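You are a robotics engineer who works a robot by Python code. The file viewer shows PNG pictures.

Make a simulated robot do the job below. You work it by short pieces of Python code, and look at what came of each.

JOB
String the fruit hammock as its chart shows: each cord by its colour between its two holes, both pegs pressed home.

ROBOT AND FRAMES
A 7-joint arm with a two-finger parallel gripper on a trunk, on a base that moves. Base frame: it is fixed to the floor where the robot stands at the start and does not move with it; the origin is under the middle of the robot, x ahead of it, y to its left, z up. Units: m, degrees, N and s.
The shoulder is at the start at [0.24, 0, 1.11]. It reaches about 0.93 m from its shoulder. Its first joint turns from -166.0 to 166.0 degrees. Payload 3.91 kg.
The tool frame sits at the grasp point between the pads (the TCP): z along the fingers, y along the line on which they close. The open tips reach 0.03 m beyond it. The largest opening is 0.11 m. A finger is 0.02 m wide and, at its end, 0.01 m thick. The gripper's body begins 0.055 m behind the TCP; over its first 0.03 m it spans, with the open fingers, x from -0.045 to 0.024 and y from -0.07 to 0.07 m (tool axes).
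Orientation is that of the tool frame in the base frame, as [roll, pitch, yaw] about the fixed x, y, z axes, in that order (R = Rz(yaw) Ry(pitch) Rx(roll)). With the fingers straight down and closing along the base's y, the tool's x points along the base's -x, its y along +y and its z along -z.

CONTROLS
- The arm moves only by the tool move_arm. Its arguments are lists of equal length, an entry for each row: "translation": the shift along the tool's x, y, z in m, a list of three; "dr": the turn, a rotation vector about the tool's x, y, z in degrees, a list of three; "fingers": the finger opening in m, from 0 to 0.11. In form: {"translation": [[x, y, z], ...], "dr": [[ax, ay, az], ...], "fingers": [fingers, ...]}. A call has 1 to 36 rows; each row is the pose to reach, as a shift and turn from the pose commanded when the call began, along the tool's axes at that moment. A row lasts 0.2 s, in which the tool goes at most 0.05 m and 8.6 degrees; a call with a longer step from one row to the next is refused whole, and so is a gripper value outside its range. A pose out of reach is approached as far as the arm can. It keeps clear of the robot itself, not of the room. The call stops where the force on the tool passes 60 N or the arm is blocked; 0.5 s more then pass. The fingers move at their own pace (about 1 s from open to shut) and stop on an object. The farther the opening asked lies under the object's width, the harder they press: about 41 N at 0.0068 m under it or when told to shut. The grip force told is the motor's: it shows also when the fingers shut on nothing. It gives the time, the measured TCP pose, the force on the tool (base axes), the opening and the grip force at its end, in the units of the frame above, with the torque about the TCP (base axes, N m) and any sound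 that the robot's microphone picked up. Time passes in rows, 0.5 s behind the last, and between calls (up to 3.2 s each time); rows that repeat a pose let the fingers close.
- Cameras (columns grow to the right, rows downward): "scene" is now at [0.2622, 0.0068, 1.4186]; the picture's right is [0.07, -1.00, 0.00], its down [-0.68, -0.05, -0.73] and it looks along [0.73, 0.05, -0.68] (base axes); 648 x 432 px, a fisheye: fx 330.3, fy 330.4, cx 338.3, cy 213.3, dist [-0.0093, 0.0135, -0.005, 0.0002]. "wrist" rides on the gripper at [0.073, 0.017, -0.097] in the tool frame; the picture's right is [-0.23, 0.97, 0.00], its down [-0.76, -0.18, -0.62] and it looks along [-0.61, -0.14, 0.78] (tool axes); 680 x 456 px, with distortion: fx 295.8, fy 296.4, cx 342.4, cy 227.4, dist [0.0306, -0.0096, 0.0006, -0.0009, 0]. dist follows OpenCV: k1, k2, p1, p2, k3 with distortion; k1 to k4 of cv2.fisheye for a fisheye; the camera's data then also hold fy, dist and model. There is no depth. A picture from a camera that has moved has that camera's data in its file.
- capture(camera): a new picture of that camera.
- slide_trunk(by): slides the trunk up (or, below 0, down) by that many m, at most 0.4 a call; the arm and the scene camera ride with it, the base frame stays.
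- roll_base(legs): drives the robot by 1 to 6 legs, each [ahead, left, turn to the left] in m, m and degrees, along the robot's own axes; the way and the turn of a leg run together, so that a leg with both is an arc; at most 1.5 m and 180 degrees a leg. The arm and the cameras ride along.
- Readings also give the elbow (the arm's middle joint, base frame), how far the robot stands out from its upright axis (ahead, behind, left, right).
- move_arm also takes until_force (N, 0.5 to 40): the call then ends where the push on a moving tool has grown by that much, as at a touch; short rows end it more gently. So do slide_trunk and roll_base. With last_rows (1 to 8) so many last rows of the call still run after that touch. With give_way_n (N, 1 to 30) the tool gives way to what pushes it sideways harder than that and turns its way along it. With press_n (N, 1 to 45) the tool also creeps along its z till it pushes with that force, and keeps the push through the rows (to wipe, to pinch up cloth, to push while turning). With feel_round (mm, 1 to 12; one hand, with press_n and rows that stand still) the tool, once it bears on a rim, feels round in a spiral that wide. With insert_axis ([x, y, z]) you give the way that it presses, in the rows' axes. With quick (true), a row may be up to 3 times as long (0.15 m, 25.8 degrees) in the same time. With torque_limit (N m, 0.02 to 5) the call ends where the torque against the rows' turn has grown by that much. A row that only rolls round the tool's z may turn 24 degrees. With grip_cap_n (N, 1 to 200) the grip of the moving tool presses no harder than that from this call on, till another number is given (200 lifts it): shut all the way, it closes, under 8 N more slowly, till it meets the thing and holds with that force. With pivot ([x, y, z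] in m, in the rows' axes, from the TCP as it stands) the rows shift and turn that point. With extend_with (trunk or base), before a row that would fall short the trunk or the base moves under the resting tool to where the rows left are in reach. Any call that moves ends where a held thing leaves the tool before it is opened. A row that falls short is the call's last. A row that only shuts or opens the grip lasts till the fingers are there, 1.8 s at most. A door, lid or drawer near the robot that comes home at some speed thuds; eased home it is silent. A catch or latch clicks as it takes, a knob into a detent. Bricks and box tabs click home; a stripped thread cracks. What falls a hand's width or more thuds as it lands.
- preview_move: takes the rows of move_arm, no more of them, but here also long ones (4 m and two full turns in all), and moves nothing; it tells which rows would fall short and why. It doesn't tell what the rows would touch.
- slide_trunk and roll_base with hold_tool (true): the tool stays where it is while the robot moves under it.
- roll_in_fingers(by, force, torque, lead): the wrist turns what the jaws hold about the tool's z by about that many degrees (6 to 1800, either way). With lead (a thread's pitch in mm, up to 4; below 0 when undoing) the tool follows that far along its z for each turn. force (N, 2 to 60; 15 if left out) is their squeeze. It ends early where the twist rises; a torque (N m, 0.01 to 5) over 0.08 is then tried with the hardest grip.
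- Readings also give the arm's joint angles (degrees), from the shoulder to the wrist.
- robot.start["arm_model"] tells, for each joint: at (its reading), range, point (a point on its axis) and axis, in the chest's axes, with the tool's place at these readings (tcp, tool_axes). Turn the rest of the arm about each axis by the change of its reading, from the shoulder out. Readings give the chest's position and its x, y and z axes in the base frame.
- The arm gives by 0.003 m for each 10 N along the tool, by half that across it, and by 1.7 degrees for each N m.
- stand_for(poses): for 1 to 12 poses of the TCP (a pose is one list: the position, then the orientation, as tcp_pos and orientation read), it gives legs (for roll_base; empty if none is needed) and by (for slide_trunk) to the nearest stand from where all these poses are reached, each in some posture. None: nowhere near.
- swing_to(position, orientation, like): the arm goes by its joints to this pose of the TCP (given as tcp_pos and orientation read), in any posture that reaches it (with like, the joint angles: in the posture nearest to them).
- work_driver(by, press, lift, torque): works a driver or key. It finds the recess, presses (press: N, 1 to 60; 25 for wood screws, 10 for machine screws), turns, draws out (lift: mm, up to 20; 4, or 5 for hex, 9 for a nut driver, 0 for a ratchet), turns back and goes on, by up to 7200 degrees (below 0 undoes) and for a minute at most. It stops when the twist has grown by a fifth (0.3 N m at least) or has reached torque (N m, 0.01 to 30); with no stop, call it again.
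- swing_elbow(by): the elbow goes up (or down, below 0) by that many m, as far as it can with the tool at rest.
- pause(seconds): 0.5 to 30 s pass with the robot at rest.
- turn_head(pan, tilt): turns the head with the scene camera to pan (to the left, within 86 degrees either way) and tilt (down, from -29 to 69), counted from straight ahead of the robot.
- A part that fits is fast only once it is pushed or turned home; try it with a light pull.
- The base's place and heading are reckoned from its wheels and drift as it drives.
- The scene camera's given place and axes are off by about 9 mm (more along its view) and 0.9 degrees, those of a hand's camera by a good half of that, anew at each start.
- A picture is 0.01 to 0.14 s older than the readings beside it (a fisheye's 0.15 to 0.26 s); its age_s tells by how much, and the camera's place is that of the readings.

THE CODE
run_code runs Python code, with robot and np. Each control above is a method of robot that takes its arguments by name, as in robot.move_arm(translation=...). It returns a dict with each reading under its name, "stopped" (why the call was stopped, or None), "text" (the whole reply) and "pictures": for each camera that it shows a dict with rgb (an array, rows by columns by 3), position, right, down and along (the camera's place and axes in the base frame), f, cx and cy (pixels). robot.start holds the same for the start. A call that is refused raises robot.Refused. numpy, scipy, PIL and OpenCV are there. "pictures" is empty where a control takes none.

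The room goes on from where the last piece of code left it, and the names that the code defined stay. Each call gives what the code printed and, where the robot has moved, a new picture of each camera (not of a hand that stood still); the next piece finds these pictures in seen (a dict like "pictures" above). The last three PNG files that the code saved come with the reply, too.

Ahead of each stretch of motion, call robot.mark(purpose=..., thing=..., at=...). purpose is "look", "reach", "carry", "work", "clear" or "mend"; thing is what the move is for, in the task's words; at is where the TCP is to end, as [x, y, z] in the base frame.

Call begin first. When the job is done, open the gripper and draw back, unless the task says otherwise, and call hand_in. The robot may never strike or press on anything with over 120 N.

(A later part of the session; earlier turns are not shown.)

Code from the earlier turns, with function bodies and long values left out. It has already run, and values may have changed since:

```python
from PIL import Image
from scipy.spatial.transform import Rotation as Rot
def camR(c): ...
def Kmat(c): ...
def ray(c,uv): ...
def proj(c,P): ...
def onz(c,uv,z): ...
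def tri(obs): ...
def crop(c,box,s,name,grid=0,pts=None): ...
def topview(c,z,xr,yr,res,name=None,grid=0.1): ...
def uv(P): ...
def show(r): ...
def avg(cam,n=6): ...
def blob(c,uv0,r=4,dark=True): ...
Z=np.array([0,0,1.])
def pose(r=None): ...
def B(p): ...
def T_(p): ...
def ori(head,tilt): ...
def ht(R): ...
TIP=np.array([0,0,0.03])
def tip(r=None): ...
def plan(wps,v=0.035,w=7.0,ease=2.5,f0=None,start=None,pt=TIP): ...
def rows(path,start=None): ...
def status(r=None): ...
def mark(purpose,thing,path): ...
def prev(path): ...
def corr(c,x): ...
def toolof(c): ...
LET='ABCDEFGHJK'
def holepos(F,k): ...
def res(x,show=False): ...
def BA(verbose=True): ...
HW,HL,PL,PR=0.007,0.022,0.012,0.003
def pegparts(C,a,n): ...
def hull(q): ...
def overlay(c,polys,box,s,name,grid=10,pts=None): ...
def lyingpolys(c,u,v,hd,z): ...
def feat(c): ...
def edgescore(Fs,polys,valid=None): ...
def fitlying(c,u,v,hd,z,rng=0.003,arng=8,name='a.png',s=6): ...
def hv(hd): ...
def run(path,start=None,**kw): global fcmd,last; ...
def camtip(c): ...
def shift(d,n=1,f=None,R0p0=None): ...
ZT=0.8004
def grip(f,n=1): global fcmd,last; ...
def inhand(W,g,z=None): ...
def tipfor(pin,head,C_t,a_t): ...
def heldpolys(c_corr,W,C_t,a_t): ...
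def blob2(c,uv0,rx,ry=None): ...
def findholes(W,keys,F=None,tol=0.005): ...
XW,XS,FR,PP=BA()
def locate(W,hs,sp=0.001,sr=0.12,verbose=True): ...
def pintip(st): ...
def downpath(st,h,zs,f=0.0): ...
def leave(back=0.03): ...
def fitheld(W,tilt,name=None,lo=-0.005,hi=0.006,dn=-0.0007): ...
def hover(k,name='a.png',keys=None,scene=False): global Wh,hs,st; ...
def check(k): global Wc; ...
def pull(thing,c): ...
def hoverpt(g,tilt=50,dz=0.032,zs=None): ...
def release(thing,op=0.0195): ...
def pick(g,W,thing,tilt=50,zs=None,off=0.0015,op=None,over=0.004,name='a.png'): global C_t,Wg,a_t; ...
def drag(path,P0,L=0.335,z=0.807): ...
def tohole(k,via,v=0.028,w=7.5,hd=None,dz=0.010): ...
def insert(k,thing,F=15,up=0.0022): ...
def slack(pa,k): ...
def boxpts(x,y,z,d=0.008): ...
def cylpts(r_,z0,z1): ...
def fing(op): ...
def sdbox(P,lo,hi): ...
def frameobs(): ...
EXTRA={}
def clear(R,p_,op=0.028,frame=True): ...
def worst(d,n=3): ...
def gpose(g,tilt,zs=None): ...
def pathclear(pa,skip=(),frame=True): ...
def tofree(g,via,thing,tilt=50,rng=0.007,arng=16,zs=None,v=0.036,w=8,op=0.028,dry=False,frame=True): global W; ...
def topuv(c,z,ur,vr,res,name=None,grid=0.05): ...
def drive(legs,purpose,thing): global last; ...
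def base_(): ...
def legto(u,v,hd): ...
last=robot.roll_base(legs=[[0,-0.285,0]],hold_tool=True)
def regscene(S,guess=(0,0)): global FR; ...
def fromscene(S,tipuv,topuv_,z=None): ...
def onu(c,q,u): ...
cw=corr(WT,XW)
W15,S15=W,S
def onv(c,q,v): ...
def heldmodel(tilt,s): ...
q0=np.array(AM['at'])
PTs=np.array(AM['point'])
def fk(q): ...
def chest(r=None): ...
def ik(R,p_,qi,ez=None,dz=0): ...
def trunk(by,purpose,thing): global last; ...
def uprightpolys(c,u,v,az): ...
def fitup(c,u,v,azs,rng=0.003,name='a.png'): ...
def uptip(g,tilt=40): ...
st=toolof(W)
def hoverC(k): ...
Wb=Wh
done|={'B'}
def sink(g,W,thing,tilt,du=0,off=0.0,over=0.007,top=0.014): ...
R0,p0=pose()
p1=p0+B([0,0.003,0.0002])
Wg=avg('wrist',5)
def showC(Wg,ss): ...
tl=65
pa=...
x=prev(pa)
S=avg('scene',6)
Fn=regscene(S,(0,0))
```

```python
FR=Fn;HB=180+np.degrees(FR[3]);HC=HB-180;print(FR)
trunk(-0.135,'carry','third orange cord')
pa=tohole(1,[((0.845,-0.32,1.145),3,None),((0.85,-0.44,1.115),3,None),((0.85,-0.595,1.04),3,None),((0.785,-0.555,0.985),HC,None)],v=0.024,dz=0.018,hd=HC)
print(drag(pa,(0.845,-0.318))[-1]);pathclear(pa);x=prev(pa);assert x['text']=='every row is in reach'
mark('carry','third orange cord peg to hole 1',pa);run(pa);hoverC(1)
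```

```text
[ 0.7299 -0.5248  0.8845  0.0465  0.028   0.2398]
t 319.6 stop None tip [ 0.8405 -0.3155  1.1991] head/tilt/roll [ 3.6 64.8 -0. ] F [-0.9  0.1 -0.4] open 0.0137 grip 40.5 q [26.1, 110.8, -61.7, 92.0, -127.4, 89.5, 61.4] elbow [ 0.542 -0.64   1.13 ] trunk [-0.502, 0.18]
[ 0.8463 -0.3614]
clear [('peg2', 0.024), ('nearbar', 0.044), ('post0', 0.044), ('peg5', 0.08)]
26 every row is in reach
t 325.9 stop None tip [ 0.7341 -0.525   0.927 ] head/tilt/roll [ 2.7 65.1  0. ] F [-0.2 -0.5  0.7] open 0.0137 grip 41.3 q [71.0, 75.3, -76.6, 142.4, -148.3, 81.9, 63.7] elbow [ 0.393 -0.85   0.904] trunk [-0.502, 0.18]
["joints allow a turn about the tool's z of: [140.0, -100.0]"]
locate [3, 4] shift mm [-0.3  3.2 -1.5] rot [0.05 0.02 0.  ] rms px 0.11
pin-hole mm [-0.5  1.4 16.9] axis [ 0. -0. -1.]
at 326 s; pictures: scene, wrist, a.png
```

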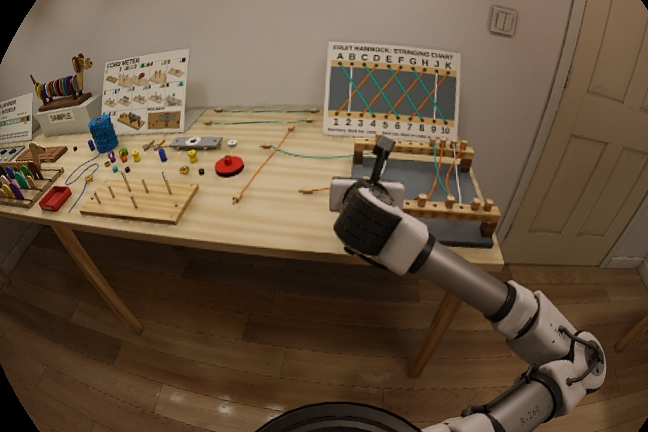

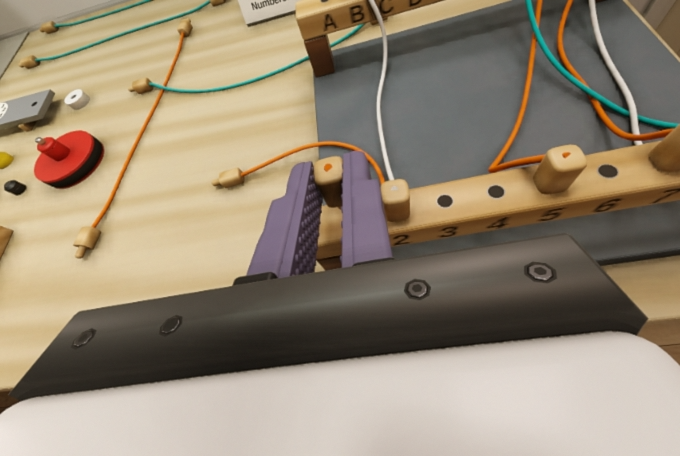

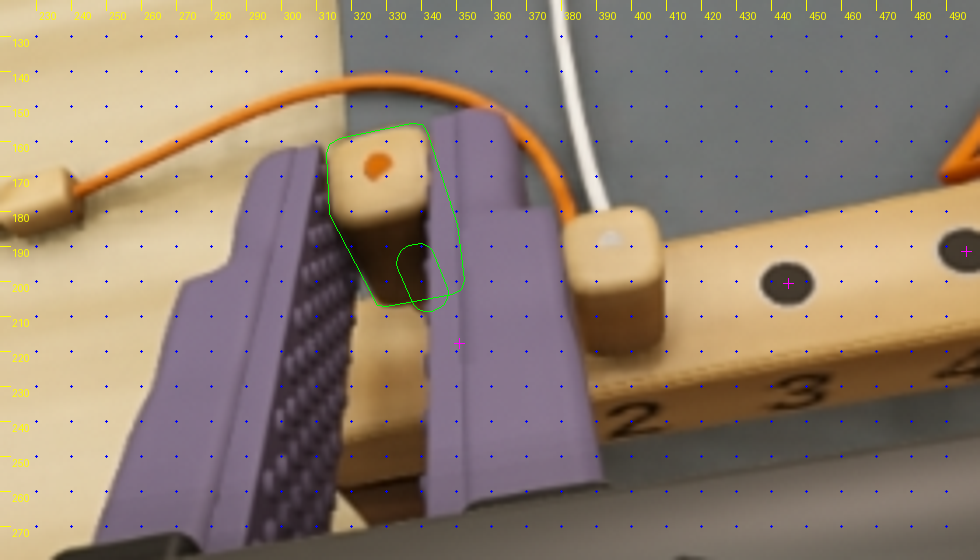

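```python
def ptop(k,s=None):
    s=s or st;return proj(cw,(B(holepos(FR,k)+[0,0,HL])-s[1])@s[0])[0]
print(ptop(2),ptop(5))
st2=locate(Wh,hs,sp=0.003);print((pintip(st2)-holepos(FR,1))*1e3,ptop(2,st2),ptop(5,st2))
a=crop(Wh,(370,165,420,230),8,None,pts=[ptop(2)]);b=crop(Wh,(535,135,600,200),8,None,pts=[ptop(5)])
im=Image.new('RGB',(920,520));im.paste(a,(0,0));im.paste(b,(400,0));im.save('a.png')
```

```text
[394.669  189.5884] [568.1374 156.0159]
locate [3, 4] shift mm [-0.1  3.1 -2.1] rot [ 0.01  0.   -0.  ] rms px 0.05
[-0.1925  1.2682 16.2558] [394.4569 189.4815] [568.6091 155.8227]
at 326 s; pictures: a.png
```

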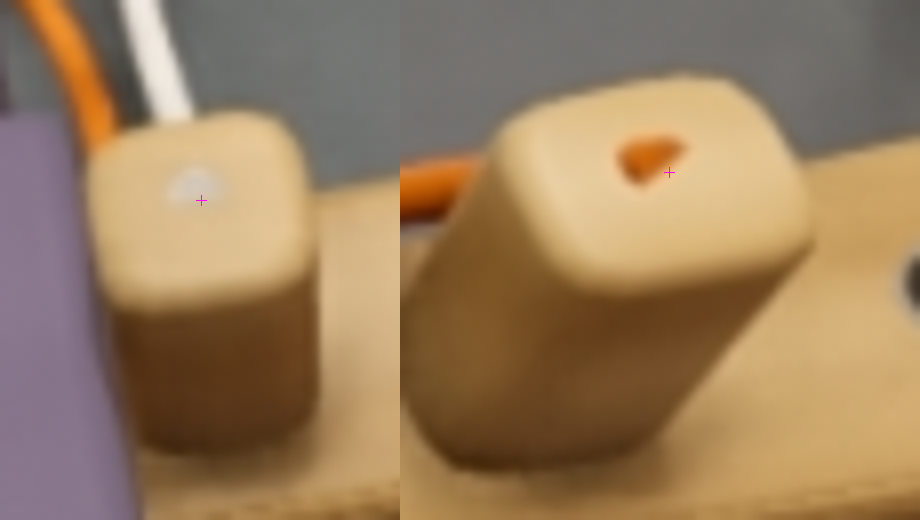

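```python
st=st2
print(insert(1,'third orange cord peg into hole 1',up=0.0033))
W=avg('wrist',4);S=avg('scene',5);w=corr(W,XW)
crop(W,(170,120,280,200),7,'b.png',grid=10)
```

```text
t 329.4 stop None tip [ 0.7347 -0.5266  0.8981] head/tilt/roll [ 2.8 64.6  0. ] F [-0.7 -3.2 -4.9] open 0.0136 grip 41.4 q [72.6, 72.9, -81.7, 142.8, -153.0, 80.1, 63.8] elbow [ 0.378 -0.85   0.887] trunk [-0.503, 0.18]
["joints allow a turn about the tool's z of: [140.0, -110.0]", 'a touch in row 12; it went on from row 16', 'heard: snap']
locate [3, 4, 6] shift mm [-0.8  0.7  0.5] rot [-0.    0.   -0.06] rms px 0.09
pin-hole mm [ -0.4   0.1 -12.8]
True
at 329 s; pictures: scene, wrist, a.png, b.png
```

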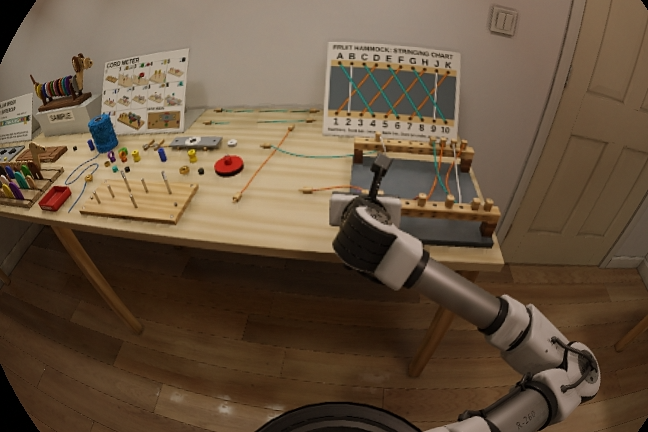

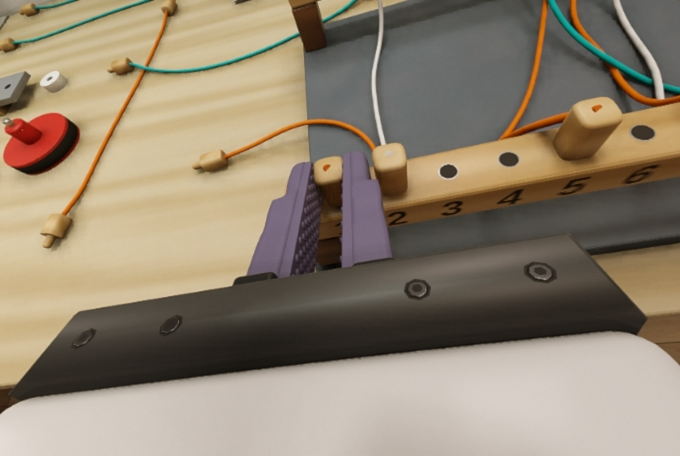

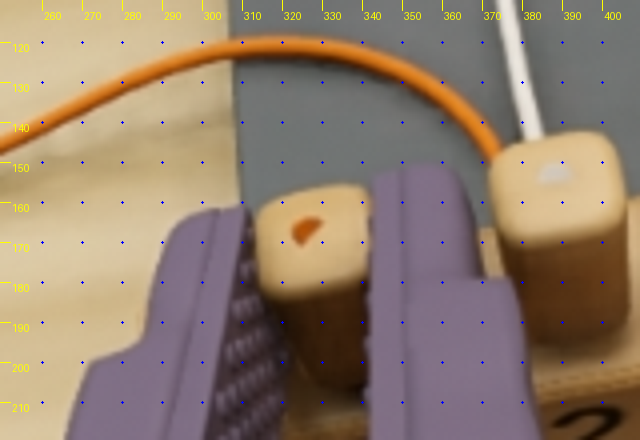

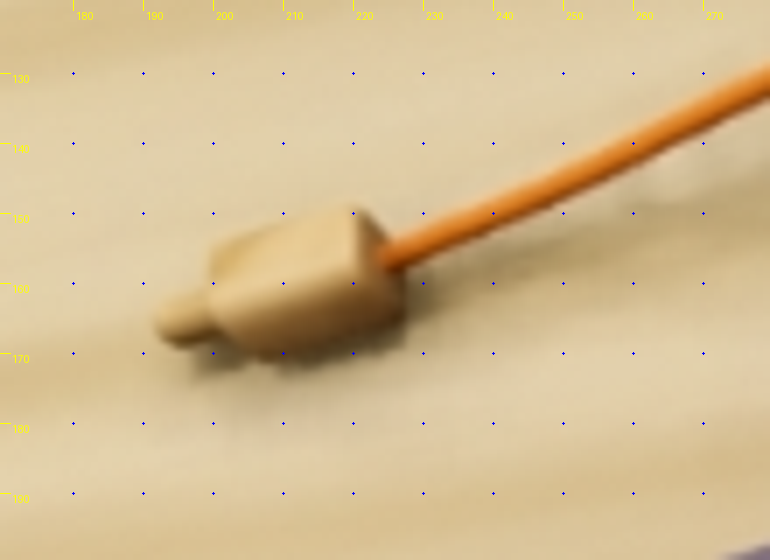

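```python
done|={1}
q_=uv(onz(w,[(212.5,160),(191.5,166),(225,156)],ZT+HW));d_=q_[1]-q_[2]
g=fitlying(w,q_[0,0],q_[0,1],np.degrees(np.arctan2(d_[1],d_[0])),ZT+HW,name=None);print(worst(clear(*gpose(g,50))))
release('third orange cord peg in hole 1',0.0178)
trunk(0.15,'clear','third orange cord peg in hole 1')
def toabove(g,via,thing,tilt=50,v=0.036,w=8,op=0.028,rng=0.007,arng=16):
    global W
    hp=hoverpt(g);hd=g[2] if tilt>0 else g[2]-180
    pa=plan([(p_,h_,t_,op) for p_,h_,t_ in via]+[(hp+[0,0,0.05]-0.01*hv(g[2]),hd,tilt*0.94,op),(hp,hd,tilt,op)],v=v,w=w)
    pathclear(pa);x=prev(pa);assert x['text']=='every row is in reach'
    mark('reach',thing,pa);run(pa);W=avg('wrist',4)
    return fitlying(corr(W,XW),*g,ZT+HW,rng=rng,arng=arng)
g=toabove(g,[((0.80,-0.43,0.99),55,45)],'third orange cord free peg')
```

```text
peg [ 0.839  -0.3871 97.3232] score 0.944
[('board', 0.017), ('table', 0.028), ('post2', 0.04)]
t 330.6 stop None tip [ 0.7348 -0.5269  0.8982] head/tilt/roll [ 2.8 64.6  0. ] F [-0.5  0.9 -0.3] open 0.0177 grip 0.0 q [72.6, 72.9, -81.7, 142.7, -152.9, 80.1, 63.8] elbow [ 0.379 -0.849  0.888] trunk [-0.502, 0.18]
['mean force: [-0.61, 0.78, -0.07]', "joints allow a turn about the tool's z of: [140.0, -110.0]"]
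t 332.9 stop None tip [ 0.7347 -0.5253  1.0478] head/tilt/roll [ 2.8 64.6  0. ] F [-0.5 -0.2 -0.2] open 0.0177 grip 0.0 q [72.5, 72.8, -81.6, 142.7, -153.0, 80.3, 63.7] elbow [ 0.378 -0.847  1.039] trunk [-0.652, 0.03]
clear [('post2', 0.04), ('farbar', 0.04), ('nearbar', 0.048), ('post0', 0.048)]
17 every row is in reach
t 336.7 stop None tip [ 0.8389 -0.3912  0.8411] head/tilt/roll [97.2 49.8 -0.1] F [ 0.9  0.5 -0.1] open 0.0276 grip 0.1 q [37.0, 66.9, -76.1, 62.1, -68.6, 76.6, -77.3] elbow [ 0.523 -0.695  1.004] trunk [-0.652, 0.03]
["joints allow a turn about the tool's z of: [280.0, -90.0]"]
peg [ 0.8419 -0.3873 96.0362] score 0.895
at 337 s; pictures: scene, wrist, a.png
```

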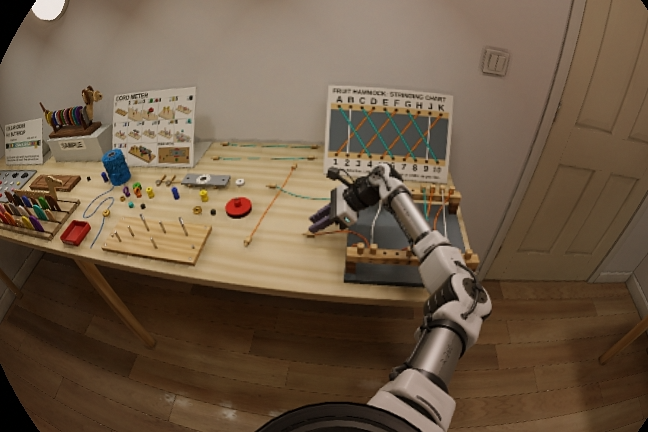

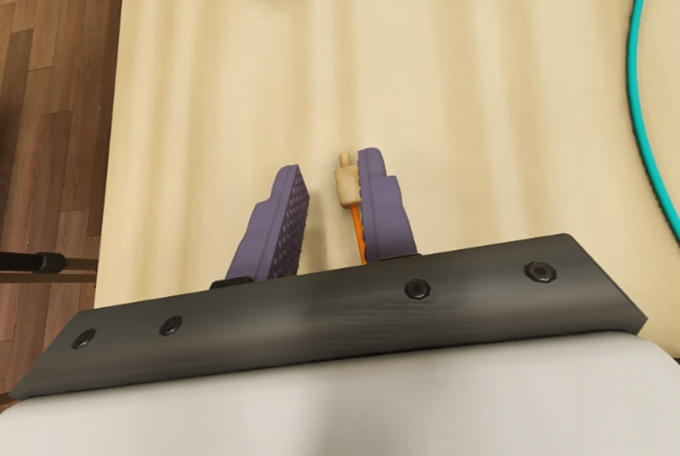

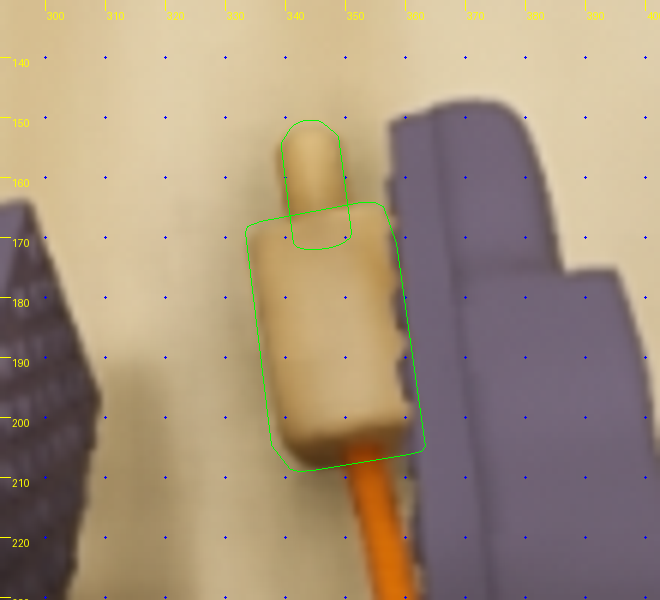

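```python
pick(g,W,'third orange cord free peg',over=0.009,off=0.0005,name=None)
assert 0.0128<last['opening']<0.0145
t0=tip()
pa=tohole('D',[(t0+[0.002,-0.012,0.06],97,48),((0.86,-0.49,0.985),130,12),((0.945,-0.595,0.975),172,-32)],v=0.03,w=8,dz=0.016)
slack(pa,1);pathclear(pa);x=prev(pa);assert x['text']=='every row is in reach'
mark('carry','third orange cord peg to hole D',pa);run(pa);hover('D')
```

```text
t 339.8 stop None tip [ 0.8406 -0.3866  0.8086] head/tilt/roll [96.2 50.4 -0.1] F [0.8 0.3 0.3] open 0.0136 grip 41.0 q [35.6, 64.5, -76.5, 58.8, -69.2, 74.7, -80.2] elbow [ 0.52  -0.684  0.991] trunk [-0.653, 0.029]
["joints allow a turn about the tool's z of: [290.0, -90.0]", 'a touch in row 9; it went on from row 10']
camtip [ 0.8416 -0.3877  0.8059]
held offset mm 0.4 score 0.254
max span 0.255
clear [('board', 0.022), ('table', 0.033), ('pegB', 0.039), ('post2', 0.04)]
22 every row is in reach
t 344.7 stop None tip [ 0.9725 -0.5987  0.9215] head/tilt/roll [-177.4  -39.8   -0. ] F [-0.4 -0.3 -0.5] open 0.0135 grip 41.1 q [49.0, 88.5, -93.4, 78.6, -114.8, 53.2, -140.7] elbow [ 0.503 -0.77   1.125] trunk [-0.653, 0.029]
["joints allow a turn about the tool's z of: [350.0, -30.0]"]
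locate ['A', 'C', 'D', 'E', 'F'] shift mm [-0.1  1.  -0.8] rot [ 0.08  0.01 -0.05] rms px 0.09
pin-hole mm [-1.5  0.2 14. ] axis [ 0.004  0.001 -1.   ]
at 345 s; pictures: scene, wrist, a.png
```

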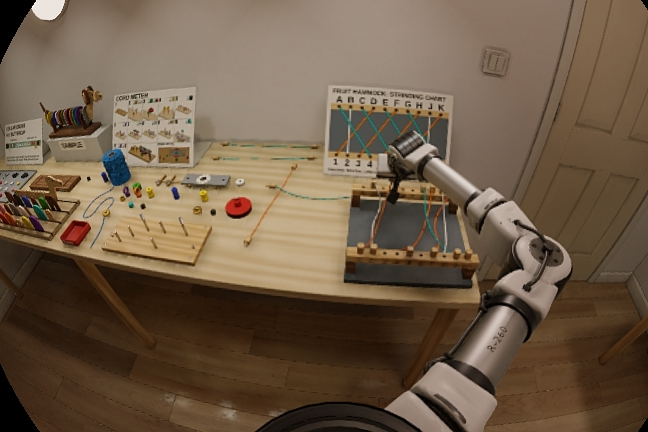

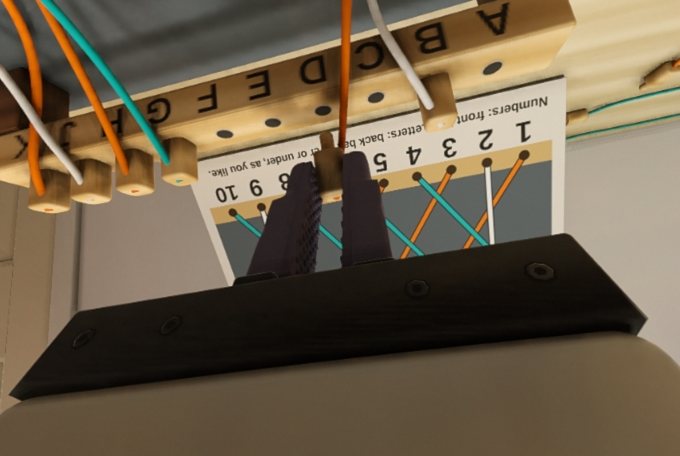

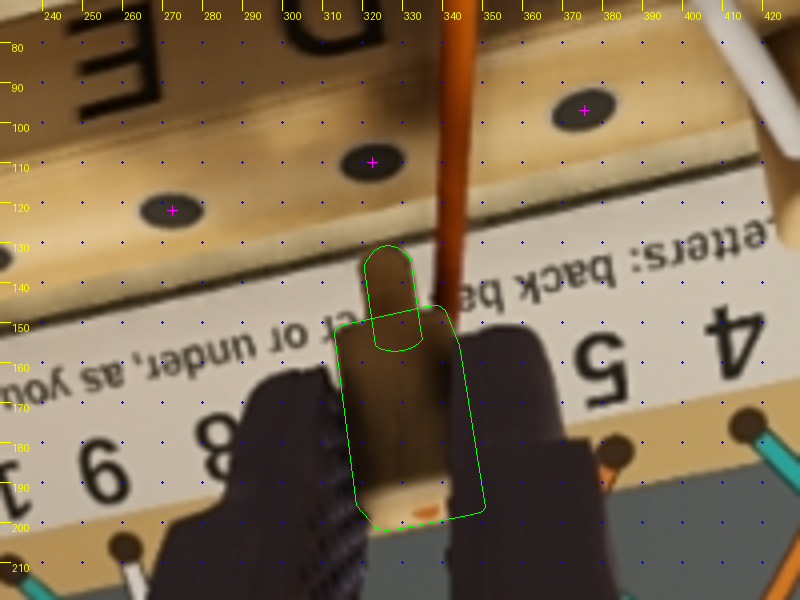

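```python
def seated(k,s):
    a=FR[3];n=B([np.cos(a),np.sin(a),0])
    head,_=pegparts(B(holepos(FR,k)+[0,0,HL/2]),-Z,n);return hull(proj(cw,(head-s[1])@s[0]))
a=overlay(Wh,[seated('B',st)],[400,55,480,145],5,None);b=overlay(Wh,[seated(k,st) for k in 'GHJK'],[15,130,215,220],5,None)
im=Image.new('RGB',(1400,450));im.paste(a,(0,0));im.paste(b,(400,0));im.save('b.png')
print(insert('D','third orange cord peg into hole D',up=0.0033))
```

```text
t 348.5 stop None tip [ 0.974  -0.599   0.8952] head/tilt/roll [-177.4  -40.     0. ] F [-0.4 -0.2 -2.1] open 0.0135 grip 41.0 q [48.6, 86.3, -94.4, 77.6, -117.0, 51.7, -140.3] elbow [ 0.505 -0.769  1.109] trunk [-0.653, 0.029]
["joints allow a turn about the tool's z of: [350.0, -40.0]", 'a touch in row 13; it went on from row 16', 'heard: snap']
locate ['A', 'C', 'E', 'F'] shift mm [-0.5  1.4 -0.1] rot [ 0.13  0.01 -0.03] rms px 0.11
pin-hole mm [  0.5   0.  -12.6]
True
at 349 s; pictures: scene, wrist, b.png, a.png
```

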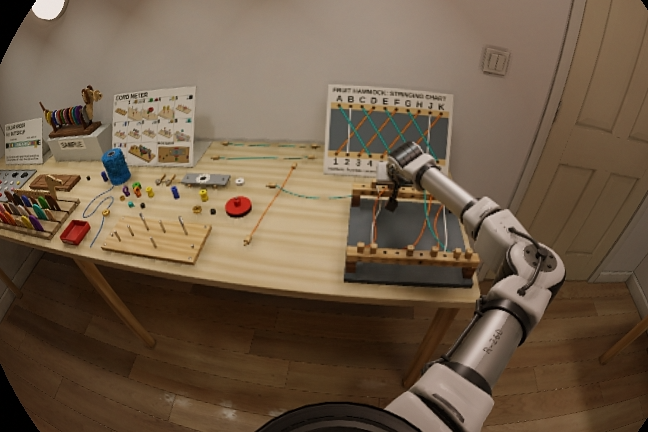

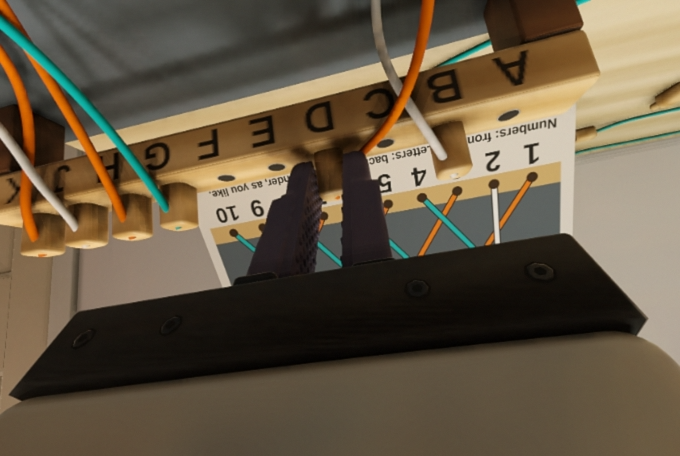

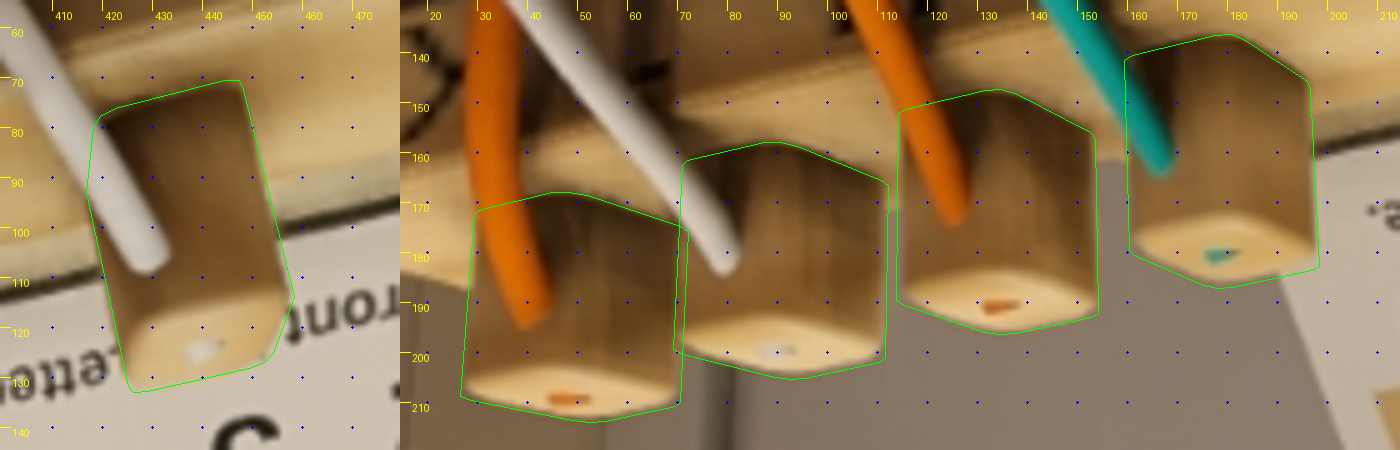

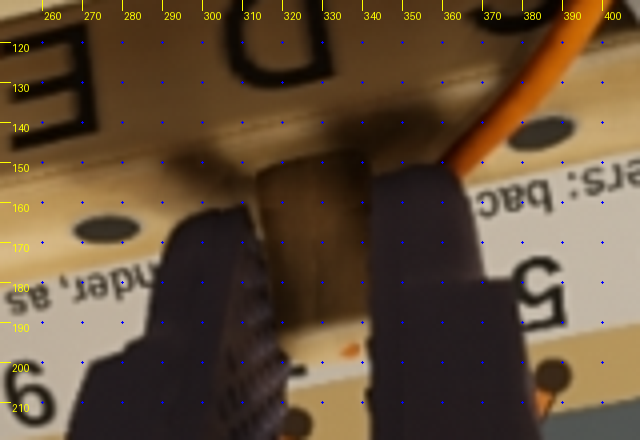

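```python
done|={'D'}
S=avg('scene',12);s=corr(S,XS);S17=S
crop(S,(195,130,365,255),7,'a.png',grid=10)
s15=corr(S15,XS);w15=corr(W15,XW)
print('from left stand: #6 left peg',uv(onz(w15,[(482.5,110),(481,143)],ZT+HW)),'#7 cord',uv(onz(w15,[(570,138),(538,232)],ZT+0.002)),'table back',uv(onz(w15,[(590,146),(558,232)],ZT)))
crop(W15,(460,90,620,250),5,'b.png',grid=10)
```

```text
from left stand: #6 left peg [[1.1737 0.0582 0.8074]
 [1.1773 0.0163 0.8074]] #7 cord [[ 1.2801 -0.0066  0.8024]
 [ 1.29   -0.1849  0.8024]] table back [[ 1.3092 -0.0266  0.8004]
 [ 1.3234 -0.1963  0.8004]]
at 349 s; pictures: a.png, b.png
```

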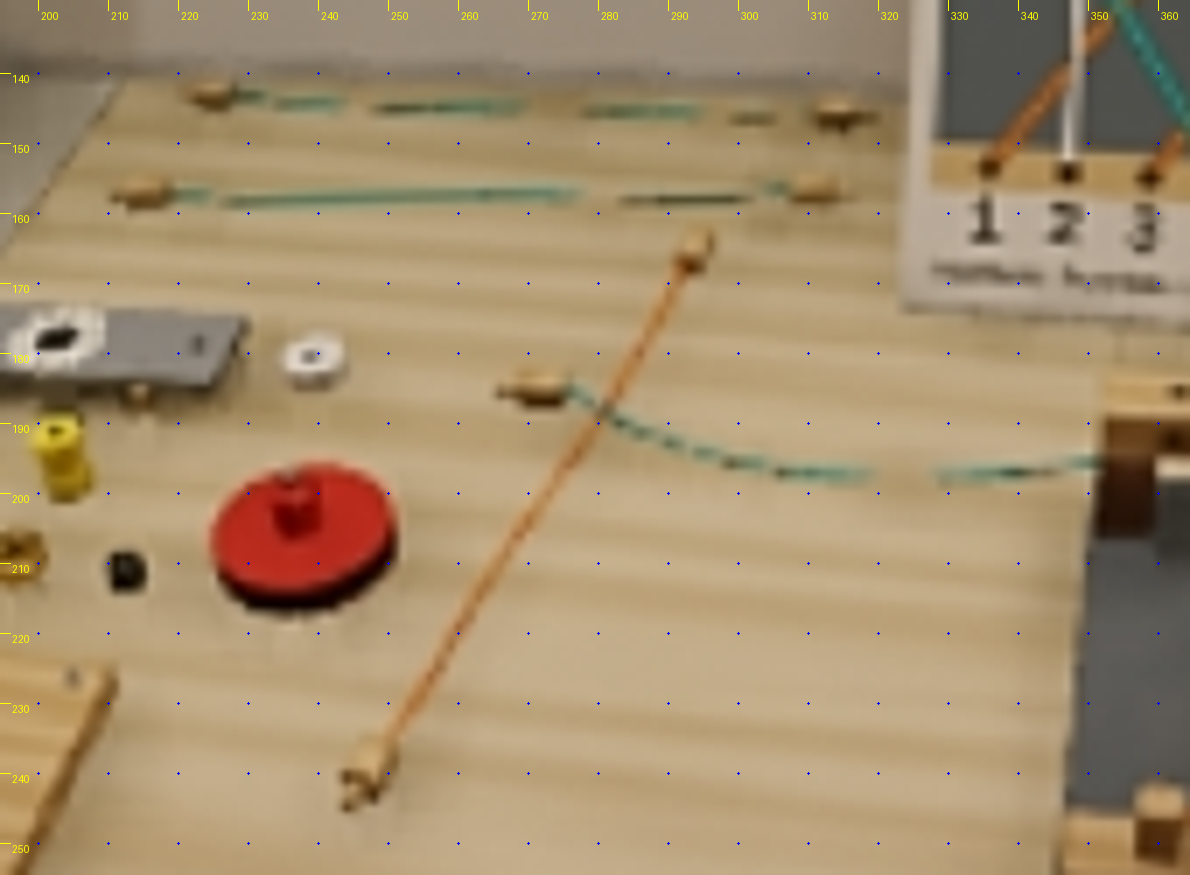

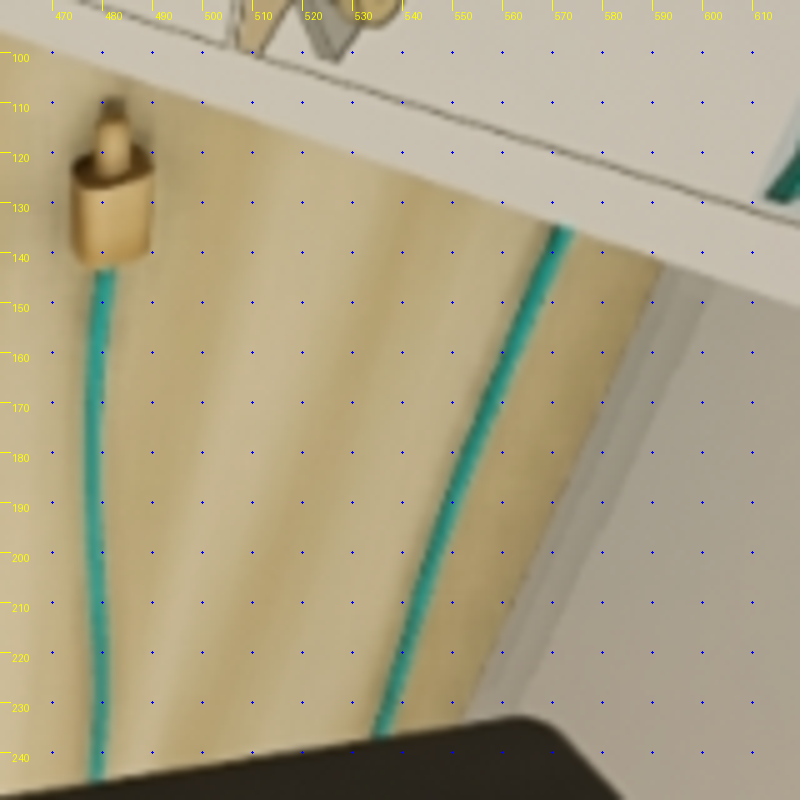

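```python
g5=fromscene(S17,(265.5,185.5),(275.5,185));g4f=fromscene(S17,(295.5,162.5),(292.3,168.3));g4n=fromscene(S17,(244,244.5),(249.3,236))
g6l=fromscene(S17,(210,157.7),(219,157.3));g6r=fromscene(S17,(316.5,157.7),(307,157));g7l=fromscene(S17,(219.5,143.5),(228,143.5));g7r=fromscene(S17,(320,146.5),(310.5,146.3))
print('table back',uv(onz(s,[(215,141),(320,143)],ZT)))
wb=corr(Wb,XW);print('#5 from B view',uv(onz(wb,[(17,186),(47,181)],ZT+HW)),'#4 far',uv(onz(wb,[(60,36),(62,69)],ZT+HW)),'#5 right',uv(onz(wb,[(394,77),(358,95)],ZT+HW)))
print('reach',[(j,round(float(np.linalg.norm(fk(np.r_[q0[:3],j,q0[4:]])[2][5]-PTs[1])),3)) for j in (2,10,20,30,40,140,147)])
def P6(R,p_): return np.r_[p_,Rot.from_matrix(R).as_euler('xyz',degrees=True)].round(4).tolist()
def ipose(k,tilt=-40,hd=None,dz=0.01):
    R=ori(HB if hd is None else hd,tilt);return R,B(holepos(FR,k)+[0,0,dz])-R@TIP
x=robot.stand_for(poses=[P6(*gpose(g5,50)),P6(*gpose((g4f[0],g4f[1],5),50)),P6(*ipose('E')),P6(*ipose('F')),P6(*ipose(8)),P6(*ipose(3)),P6(*gpose((0.84,-0.37,100),50))]);print(x['text'],base_())
```

```text
len 0.033 [ 1.0323 -0.223   0.8074] 101.93061535243135
len 0.037 [ 1.1451 -0.2657  0.8074] 356.06015721847285
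len 0.033 [ 0.7939 -0.2213  0.8074] 172.18995902363804
len 0.037 [1.1725 0.0447 0.8074] 98.47326635191602
len 0.035 [ 1.21   -0.3113  0.8074] 269.8741105646448
len 0.038 [1.2748 0.0507 0.8074] 93.22453460824386
len 0.036 [ 1.2865 -0.3091  0.8074] 275.2127310693432
table back [[ 1.3036  0.113   0.8004]
 [ 1.3265 -0.3263  0.8004]]
#5 from B view [[ 1.0315 -0.2089  0.8074]
 [ 1.0309 -0.2445  0.8074]] #4 far [[ 1.1723 -0.2781  0.8074]
 [ 1.1391 -0.2761  0.8074]] #5 right [[ 1.0644 -0.5962  0.8074]
 [ 1.0556 -0.564   0.8074]]
reach [(2, 0.721), (10, 0.723), (20, 0.721), (30, 0.714), (40, 0.701), (140, 0.313), (147, 0.272)]
legs: [[0.3, 0.225, 0.0]]
by: -0.1 (array([-0.0155, -0.5511,  0.    ]), 20.1)
at 349 s; pictures: scene, wrist
```

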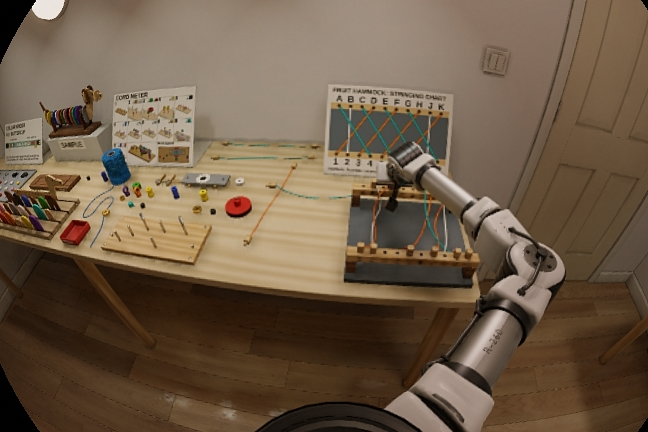

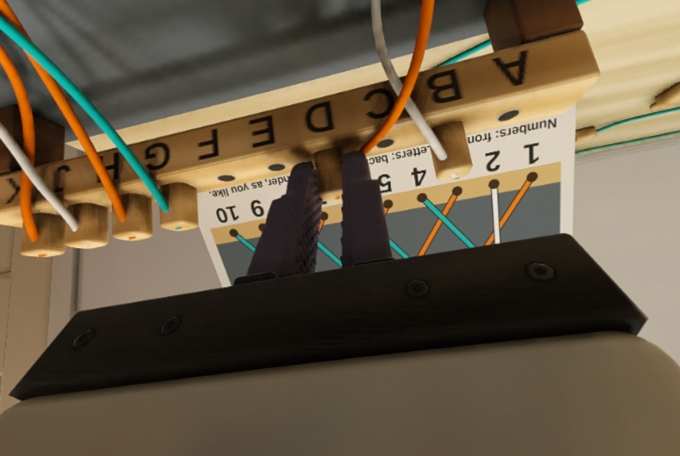

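```python
import inspect
status()
print(done, FR, HB, HC)
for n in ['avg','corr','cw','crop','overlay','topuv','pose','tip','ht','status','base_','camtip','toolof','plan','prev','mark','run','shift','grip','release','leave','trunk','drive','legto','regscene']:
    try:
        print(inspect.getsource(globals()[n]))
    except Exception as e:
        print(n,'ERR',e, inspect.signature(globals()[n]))
```

```text
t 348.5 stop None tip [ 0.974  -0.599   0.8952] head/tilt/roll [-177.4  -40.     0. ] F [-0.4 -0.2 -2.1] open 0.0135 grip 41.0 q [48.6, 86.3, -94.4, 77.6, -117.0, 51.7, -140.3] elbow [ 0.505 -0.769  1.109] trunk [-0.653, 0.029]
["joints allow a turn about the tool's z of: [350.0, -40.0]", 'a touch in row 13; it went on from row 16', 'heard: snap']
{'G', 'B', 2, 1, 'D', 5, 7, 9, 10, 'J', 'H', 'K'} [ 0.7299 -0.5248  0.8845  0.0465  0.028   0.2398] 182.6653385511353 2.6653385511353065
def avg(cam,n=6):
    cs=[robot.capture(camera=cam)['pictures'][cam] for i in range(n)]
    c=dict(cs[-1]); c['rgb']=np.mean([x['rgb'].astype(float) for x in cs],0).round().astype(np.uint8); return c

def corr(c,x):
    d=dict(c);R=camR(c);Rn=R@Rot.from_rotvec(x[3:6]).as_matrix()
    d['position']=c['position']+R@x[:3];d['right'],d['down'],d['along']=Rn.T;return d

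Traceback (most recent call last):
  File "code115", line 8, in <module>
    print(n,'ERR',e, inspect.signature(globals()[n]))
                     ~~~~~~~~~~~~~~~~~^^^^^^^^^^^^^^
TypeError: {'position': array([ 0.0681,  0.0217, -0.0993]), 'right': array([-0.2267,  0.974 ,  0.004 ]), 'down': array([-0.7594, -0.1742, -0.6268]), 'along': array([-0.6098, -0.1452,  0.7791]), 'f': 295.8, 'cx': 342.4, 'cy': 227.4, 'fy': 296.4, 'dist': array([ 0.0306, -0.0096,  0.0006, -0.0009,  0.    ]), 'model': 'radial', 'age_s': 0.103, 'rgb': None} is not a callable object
at 349 s; pictures: none, as the robot has not moved
```

```python
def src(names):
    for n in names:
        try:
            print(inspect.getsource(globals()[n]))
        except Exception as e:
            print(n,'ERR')
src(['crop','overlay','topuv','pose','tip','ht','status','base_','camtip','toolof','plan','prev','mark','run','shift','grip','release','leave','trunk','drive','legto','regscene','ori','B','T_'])
```

```text
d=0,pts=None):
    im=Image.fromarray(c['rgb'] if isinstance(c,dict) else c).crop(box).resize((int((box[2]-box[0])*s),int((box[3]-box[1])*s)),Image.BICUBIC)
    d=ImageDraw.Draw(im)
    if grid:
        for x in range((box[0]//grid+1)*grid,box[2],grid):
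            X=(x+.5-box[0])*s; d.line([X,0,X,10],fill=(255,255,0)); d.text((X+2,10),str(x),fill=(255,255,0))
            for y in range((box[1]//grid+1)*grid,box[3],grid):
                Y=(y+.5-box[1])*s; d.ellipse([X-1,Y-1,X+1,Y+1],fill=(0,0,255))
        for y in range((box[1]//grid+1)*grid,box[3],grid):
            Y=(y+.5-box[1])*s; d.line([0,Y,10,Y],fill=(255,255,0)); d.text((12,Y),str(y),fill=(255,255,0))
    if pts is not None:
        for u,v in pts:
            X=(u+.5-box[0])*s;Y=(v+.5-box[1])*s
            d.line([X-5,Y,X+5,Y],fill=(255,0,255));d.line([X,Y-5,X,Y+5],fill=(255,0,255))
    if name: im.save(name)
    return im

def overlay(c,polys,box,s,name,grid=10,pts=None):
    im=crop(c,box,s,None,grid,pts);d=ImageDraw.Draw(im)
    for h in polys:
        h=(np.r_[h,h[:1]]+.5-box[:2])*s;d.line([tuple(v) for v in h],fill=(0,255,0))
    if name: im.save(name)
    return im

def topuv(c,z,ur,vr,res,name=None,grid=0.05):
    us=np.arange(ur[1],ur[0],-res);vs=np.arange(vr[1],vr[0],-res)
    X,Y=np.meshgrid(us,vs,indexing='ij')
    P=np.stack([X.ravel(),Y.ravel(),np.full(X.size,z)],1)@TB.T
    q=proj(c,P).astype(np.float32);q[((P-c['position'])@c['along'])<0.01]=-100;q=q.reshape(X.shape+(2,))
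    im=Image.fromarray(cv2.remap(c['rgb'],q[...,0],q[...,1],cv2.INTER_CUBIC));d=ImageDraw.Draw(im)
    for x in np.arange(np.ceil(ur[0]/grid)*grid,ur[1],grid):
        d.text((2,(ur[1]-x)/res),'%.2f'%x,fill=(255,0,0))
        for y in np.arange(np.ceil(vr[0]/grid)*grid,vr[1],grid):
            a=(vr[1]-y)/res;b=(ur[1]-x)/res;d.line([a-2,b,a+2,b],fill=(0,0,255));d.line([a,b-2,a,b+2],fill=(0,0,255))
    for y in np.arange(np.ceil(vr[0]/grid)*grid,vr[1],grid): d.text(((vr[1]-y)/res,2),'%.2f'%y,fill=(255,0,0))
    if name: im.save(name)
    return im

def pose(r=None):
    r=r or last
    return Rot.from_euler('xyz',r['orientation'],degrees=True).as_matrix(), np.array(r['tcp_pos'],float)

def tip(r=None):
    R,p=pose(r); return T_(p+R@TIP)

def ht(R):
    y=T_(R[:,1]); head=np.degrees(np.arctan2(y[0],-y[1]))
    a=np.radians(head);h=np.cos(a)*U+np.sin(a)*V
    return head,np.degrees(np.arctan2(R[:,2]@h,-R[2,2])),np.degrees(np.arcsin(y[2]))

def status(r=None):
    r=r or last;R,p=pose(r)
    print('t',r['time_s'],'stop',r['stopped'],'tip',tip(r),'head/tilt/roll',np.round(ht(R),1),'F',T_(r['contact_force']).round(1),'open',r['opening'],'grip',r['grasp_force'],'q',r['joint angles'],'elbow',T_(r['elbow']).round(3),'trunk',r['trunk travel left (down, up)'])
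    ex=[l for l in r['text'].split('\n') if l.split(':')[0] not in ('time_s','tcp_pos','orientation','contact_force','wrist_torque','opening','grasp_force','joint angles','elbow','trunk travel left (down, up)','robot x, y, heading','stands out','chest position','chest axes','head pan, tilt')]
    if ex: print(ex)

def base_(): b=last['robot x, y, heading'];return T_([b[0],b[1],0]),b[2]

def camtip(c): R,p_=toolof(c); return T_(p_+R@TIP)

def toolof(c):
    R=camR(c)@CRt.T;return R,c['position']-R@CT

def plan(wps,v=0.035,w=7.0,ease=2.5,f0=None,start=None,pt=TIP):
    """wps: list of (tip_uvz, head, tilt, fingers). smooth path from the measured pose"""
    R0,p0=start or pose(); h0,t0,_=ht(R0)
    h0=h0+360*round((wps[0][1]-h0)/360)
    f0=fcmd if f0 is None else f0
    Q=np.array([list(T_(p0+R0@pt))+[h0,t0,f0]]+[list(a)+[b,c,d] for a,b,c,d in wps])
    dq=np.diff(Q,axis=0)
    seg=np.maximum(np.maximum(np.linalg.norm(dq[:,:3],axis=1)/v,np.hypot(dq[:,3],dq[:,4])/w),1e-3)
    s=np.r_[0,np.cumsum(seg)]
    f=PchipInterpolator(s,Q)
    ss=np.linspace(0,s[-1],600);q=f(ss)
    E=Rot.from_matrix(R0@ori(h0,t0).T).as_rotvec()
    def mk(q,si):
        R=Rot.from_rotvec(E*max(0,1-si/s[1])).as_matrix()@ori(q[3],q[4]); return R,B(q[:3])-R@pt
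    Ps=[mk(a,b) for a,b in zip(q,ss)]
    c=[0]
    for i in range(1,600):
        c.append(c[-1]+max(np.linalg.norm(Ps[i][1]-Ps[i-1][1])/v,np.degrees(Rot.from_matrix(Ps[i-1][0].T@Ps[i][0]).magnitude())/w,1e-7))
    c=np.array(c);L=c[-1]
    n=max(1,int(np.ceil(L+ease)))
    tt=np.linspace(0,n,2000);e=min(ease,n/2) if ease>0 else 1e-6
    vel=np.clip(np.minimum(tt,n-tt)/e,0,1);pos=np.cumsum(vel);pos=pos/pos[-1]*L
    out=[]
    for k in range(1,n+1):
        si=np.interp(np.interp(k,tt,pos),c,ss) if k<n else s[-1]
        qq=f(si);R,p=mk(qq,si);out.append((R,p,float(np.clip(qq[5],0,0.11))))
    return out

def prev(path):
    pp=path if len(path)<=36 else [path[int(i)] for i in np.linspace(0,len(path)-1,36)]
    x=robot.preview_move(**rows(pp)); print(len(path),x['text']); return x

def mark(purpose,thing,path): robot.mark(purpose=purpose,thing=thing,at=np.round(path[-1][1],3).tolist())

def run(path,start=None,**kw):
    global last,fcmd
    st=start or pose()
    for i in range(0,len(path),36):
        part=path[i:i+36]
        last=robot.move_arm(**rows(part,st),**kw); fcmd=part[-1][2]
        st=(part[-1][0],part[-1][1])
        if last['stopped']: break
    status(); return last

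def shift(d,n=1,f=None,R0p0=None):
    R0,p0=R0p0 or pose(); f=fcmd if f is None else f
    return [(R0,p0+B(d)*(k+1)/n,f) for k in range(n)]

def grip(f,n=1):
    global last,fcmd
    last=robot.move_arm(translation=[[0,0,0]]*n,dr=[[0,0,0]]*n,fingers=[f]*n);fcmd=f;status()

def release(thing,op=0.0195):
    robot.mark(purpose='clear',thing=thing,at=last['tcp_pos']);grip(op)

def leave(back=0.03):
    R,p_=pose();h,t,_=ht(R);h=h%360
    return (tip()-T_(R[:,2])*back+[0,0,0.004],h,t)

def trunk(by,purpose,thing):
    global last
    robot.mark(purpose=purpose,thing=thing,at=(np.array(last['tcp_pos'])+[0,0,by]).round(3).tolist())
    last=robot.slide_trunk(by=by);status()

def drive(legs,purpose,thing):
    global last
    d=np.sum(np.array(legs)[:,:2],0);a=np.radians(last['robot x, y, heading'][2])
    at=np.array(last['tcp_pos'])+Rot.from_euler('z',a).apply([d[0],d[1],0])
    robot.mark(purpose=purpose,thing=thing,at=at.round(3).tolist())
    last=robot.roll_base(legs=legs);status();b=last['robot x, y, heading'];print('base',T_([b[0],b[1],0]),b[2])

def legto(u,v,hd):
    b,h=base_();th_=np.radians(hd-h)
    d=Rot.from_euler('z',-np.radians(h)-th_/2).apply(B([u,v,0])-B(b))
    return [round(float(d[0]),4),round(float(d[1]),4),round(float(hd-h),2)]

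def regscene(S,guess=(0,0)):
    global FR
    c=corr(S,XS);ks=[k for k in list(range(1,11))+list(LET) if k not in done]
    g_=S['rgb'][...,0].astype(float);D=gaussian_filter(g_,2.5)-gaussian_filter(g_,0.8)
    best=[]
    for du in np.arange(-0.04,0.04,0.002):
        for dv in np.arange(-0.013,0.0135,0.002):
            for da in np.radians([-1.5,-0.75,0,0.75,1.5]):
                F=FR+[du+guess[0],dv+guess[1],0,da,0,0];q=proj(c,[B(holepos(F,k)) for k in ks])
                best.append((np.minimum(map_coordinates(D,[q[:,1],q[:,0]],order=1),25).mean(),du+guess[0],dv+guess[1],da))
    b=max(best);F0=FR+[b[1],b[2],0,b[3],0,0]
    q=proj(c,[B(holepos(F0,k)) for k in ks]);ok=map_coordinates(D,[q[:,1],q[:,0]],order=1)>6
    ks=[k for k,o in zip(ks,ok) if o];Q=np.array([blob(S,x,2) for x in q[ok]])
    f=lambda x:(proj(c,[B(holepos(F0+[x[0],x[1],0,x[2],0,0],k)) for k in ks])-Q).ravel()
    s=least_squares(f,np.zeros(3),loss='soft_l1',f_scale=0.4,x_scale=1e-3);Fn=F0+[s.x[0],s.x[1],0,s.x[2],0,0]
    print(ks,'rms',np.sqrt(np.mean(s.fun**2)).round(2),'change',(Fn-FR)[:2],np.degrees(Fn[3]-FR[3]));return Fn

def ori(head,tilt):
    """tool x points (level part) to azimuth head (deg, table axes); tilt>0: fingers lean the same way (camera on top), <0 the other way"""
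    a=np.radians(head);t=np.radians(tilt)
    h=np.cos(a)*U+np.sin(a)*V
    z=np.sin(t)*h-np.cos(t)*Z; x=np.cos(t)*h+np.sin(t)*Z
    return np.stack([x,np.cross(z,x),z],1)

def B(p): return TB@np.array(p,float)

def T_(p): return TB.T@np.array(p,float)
at 349 s; pictures: none, as the robot has not moved
```

```python
S=avg('scene',6);W=avg('wrist',4)
crop(S,(0,0,648,432),2,'a.png',grid=50)
crop(W,(0,0,680,456),1.6,'b.png')
topuv(corr(S,XS),ZT+0.007,(0.65,1.35),(-0.85,0.2),0.001,'c.png')
print(EXTRA, frameobs(), TIP, last['text'])
```

```text
{} {'nearbar': ((-0.015, -0.284, -0.02), (0.015, 0.031, 0)), 'farbar': ((0.225, -0.284, -0.02), (0.255, 0.031, 0)), 'board': ((-0.028, -0.29, -0.09), (0.268, 0.037, -0.073)), 'post0': ((-0.015, 0.006999999999999999, -0.08), (0.015, 0.031, 0)), 'post1': ((-0.015, -0.28300000000000003, -0.08), (0.015, -0.259, 0)), 'post2': ((0.22499999999999998, 0.006999999999999999, -0.08), (0.255, 0.031, 0)), 'post3': ((0.22499999999999998, -0.28300000000000003, -0.08), (0.255, -0.259, 0)), 'pegG': ((0.23299999999999998, -0.17500000000000002, 0), (0.247, -0.161, 0.024)), 'pegB': ((0.23299999999999998, -0.035, 0), (0.247, -0.021, 0.024)), 'peg2': ((-0.007, -0.035, 0), (0.007, -0.021, 0.024)), 'peg1': ((-0.007, -0.007, 0), (0.007, 0.007, 0.024)), 'pegD': ((0.23299999999999998, -0.09100000000000001, 0), (0.247, -0.077, 0.024)), 'peg5': ((-0.007, -0.11900000000000001, 0), (0.007, -0.105, 0.024)), 'peg7': ((-0.007, -0.17500000000000002, 0), (0.007, -0.161, 0.024)), 'peg9': ((-0.007, -0.231, 0), (0.007, -0.217, 0.024)), 'peg10': ((-0.007, -0.259, 0), (0.007, -0.245, 0.024)), 'pegJ': ((0.23299999999999998, -0.231, 0), (0.247, -0.217, 0.024)), 'pegH': ((0.23299999999999998, -0.203, 0), (0.247, -0.189, 0.024)), 'pegK': ((0.23299999999999998, -0.259, 0), (0.247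, -0.245, 0.024))} [0.   0.   0.03] time_s: 348.5
tcp_pos: [1.0868, -0.3002, 0.9182]
orientation: [180.0, 40.0, -160.7]
contact_force: [-0.3, -0.3, -2.1]
wrist_torque: [0.01, -0.02, -0.04]
opening: 0.0135
grasp_force: 41.0
joint angles: [48.6, 86.3, -94.4, 77.6, -117.0, 51.7, -140.3]
elbow: [0.7048, -0.5911, 1.1093]
joints allow a turn about the tool's z of: [350.0, -40.0]
a touch in row 13; it went on from row 16
trunk travel left (down, up): [-0.653, 0.029]
robot x, y, heading: [0.1435, -0.5323, 20.1]
stands out: [0.992, 0.34, 0.34, 0.34]
chest position: [0.2754, -0.4858, 1.1352]
chest axes: [[0.9393, 0.3432, -0.0002], [-0.3432, 0.9393, 0.0], [0.0002, 0.0, 1.0]]
head pan, tilt: [4.2, 42.8]
heard: snap
at 349 s; pictures: a.png, b.png, c.png
```

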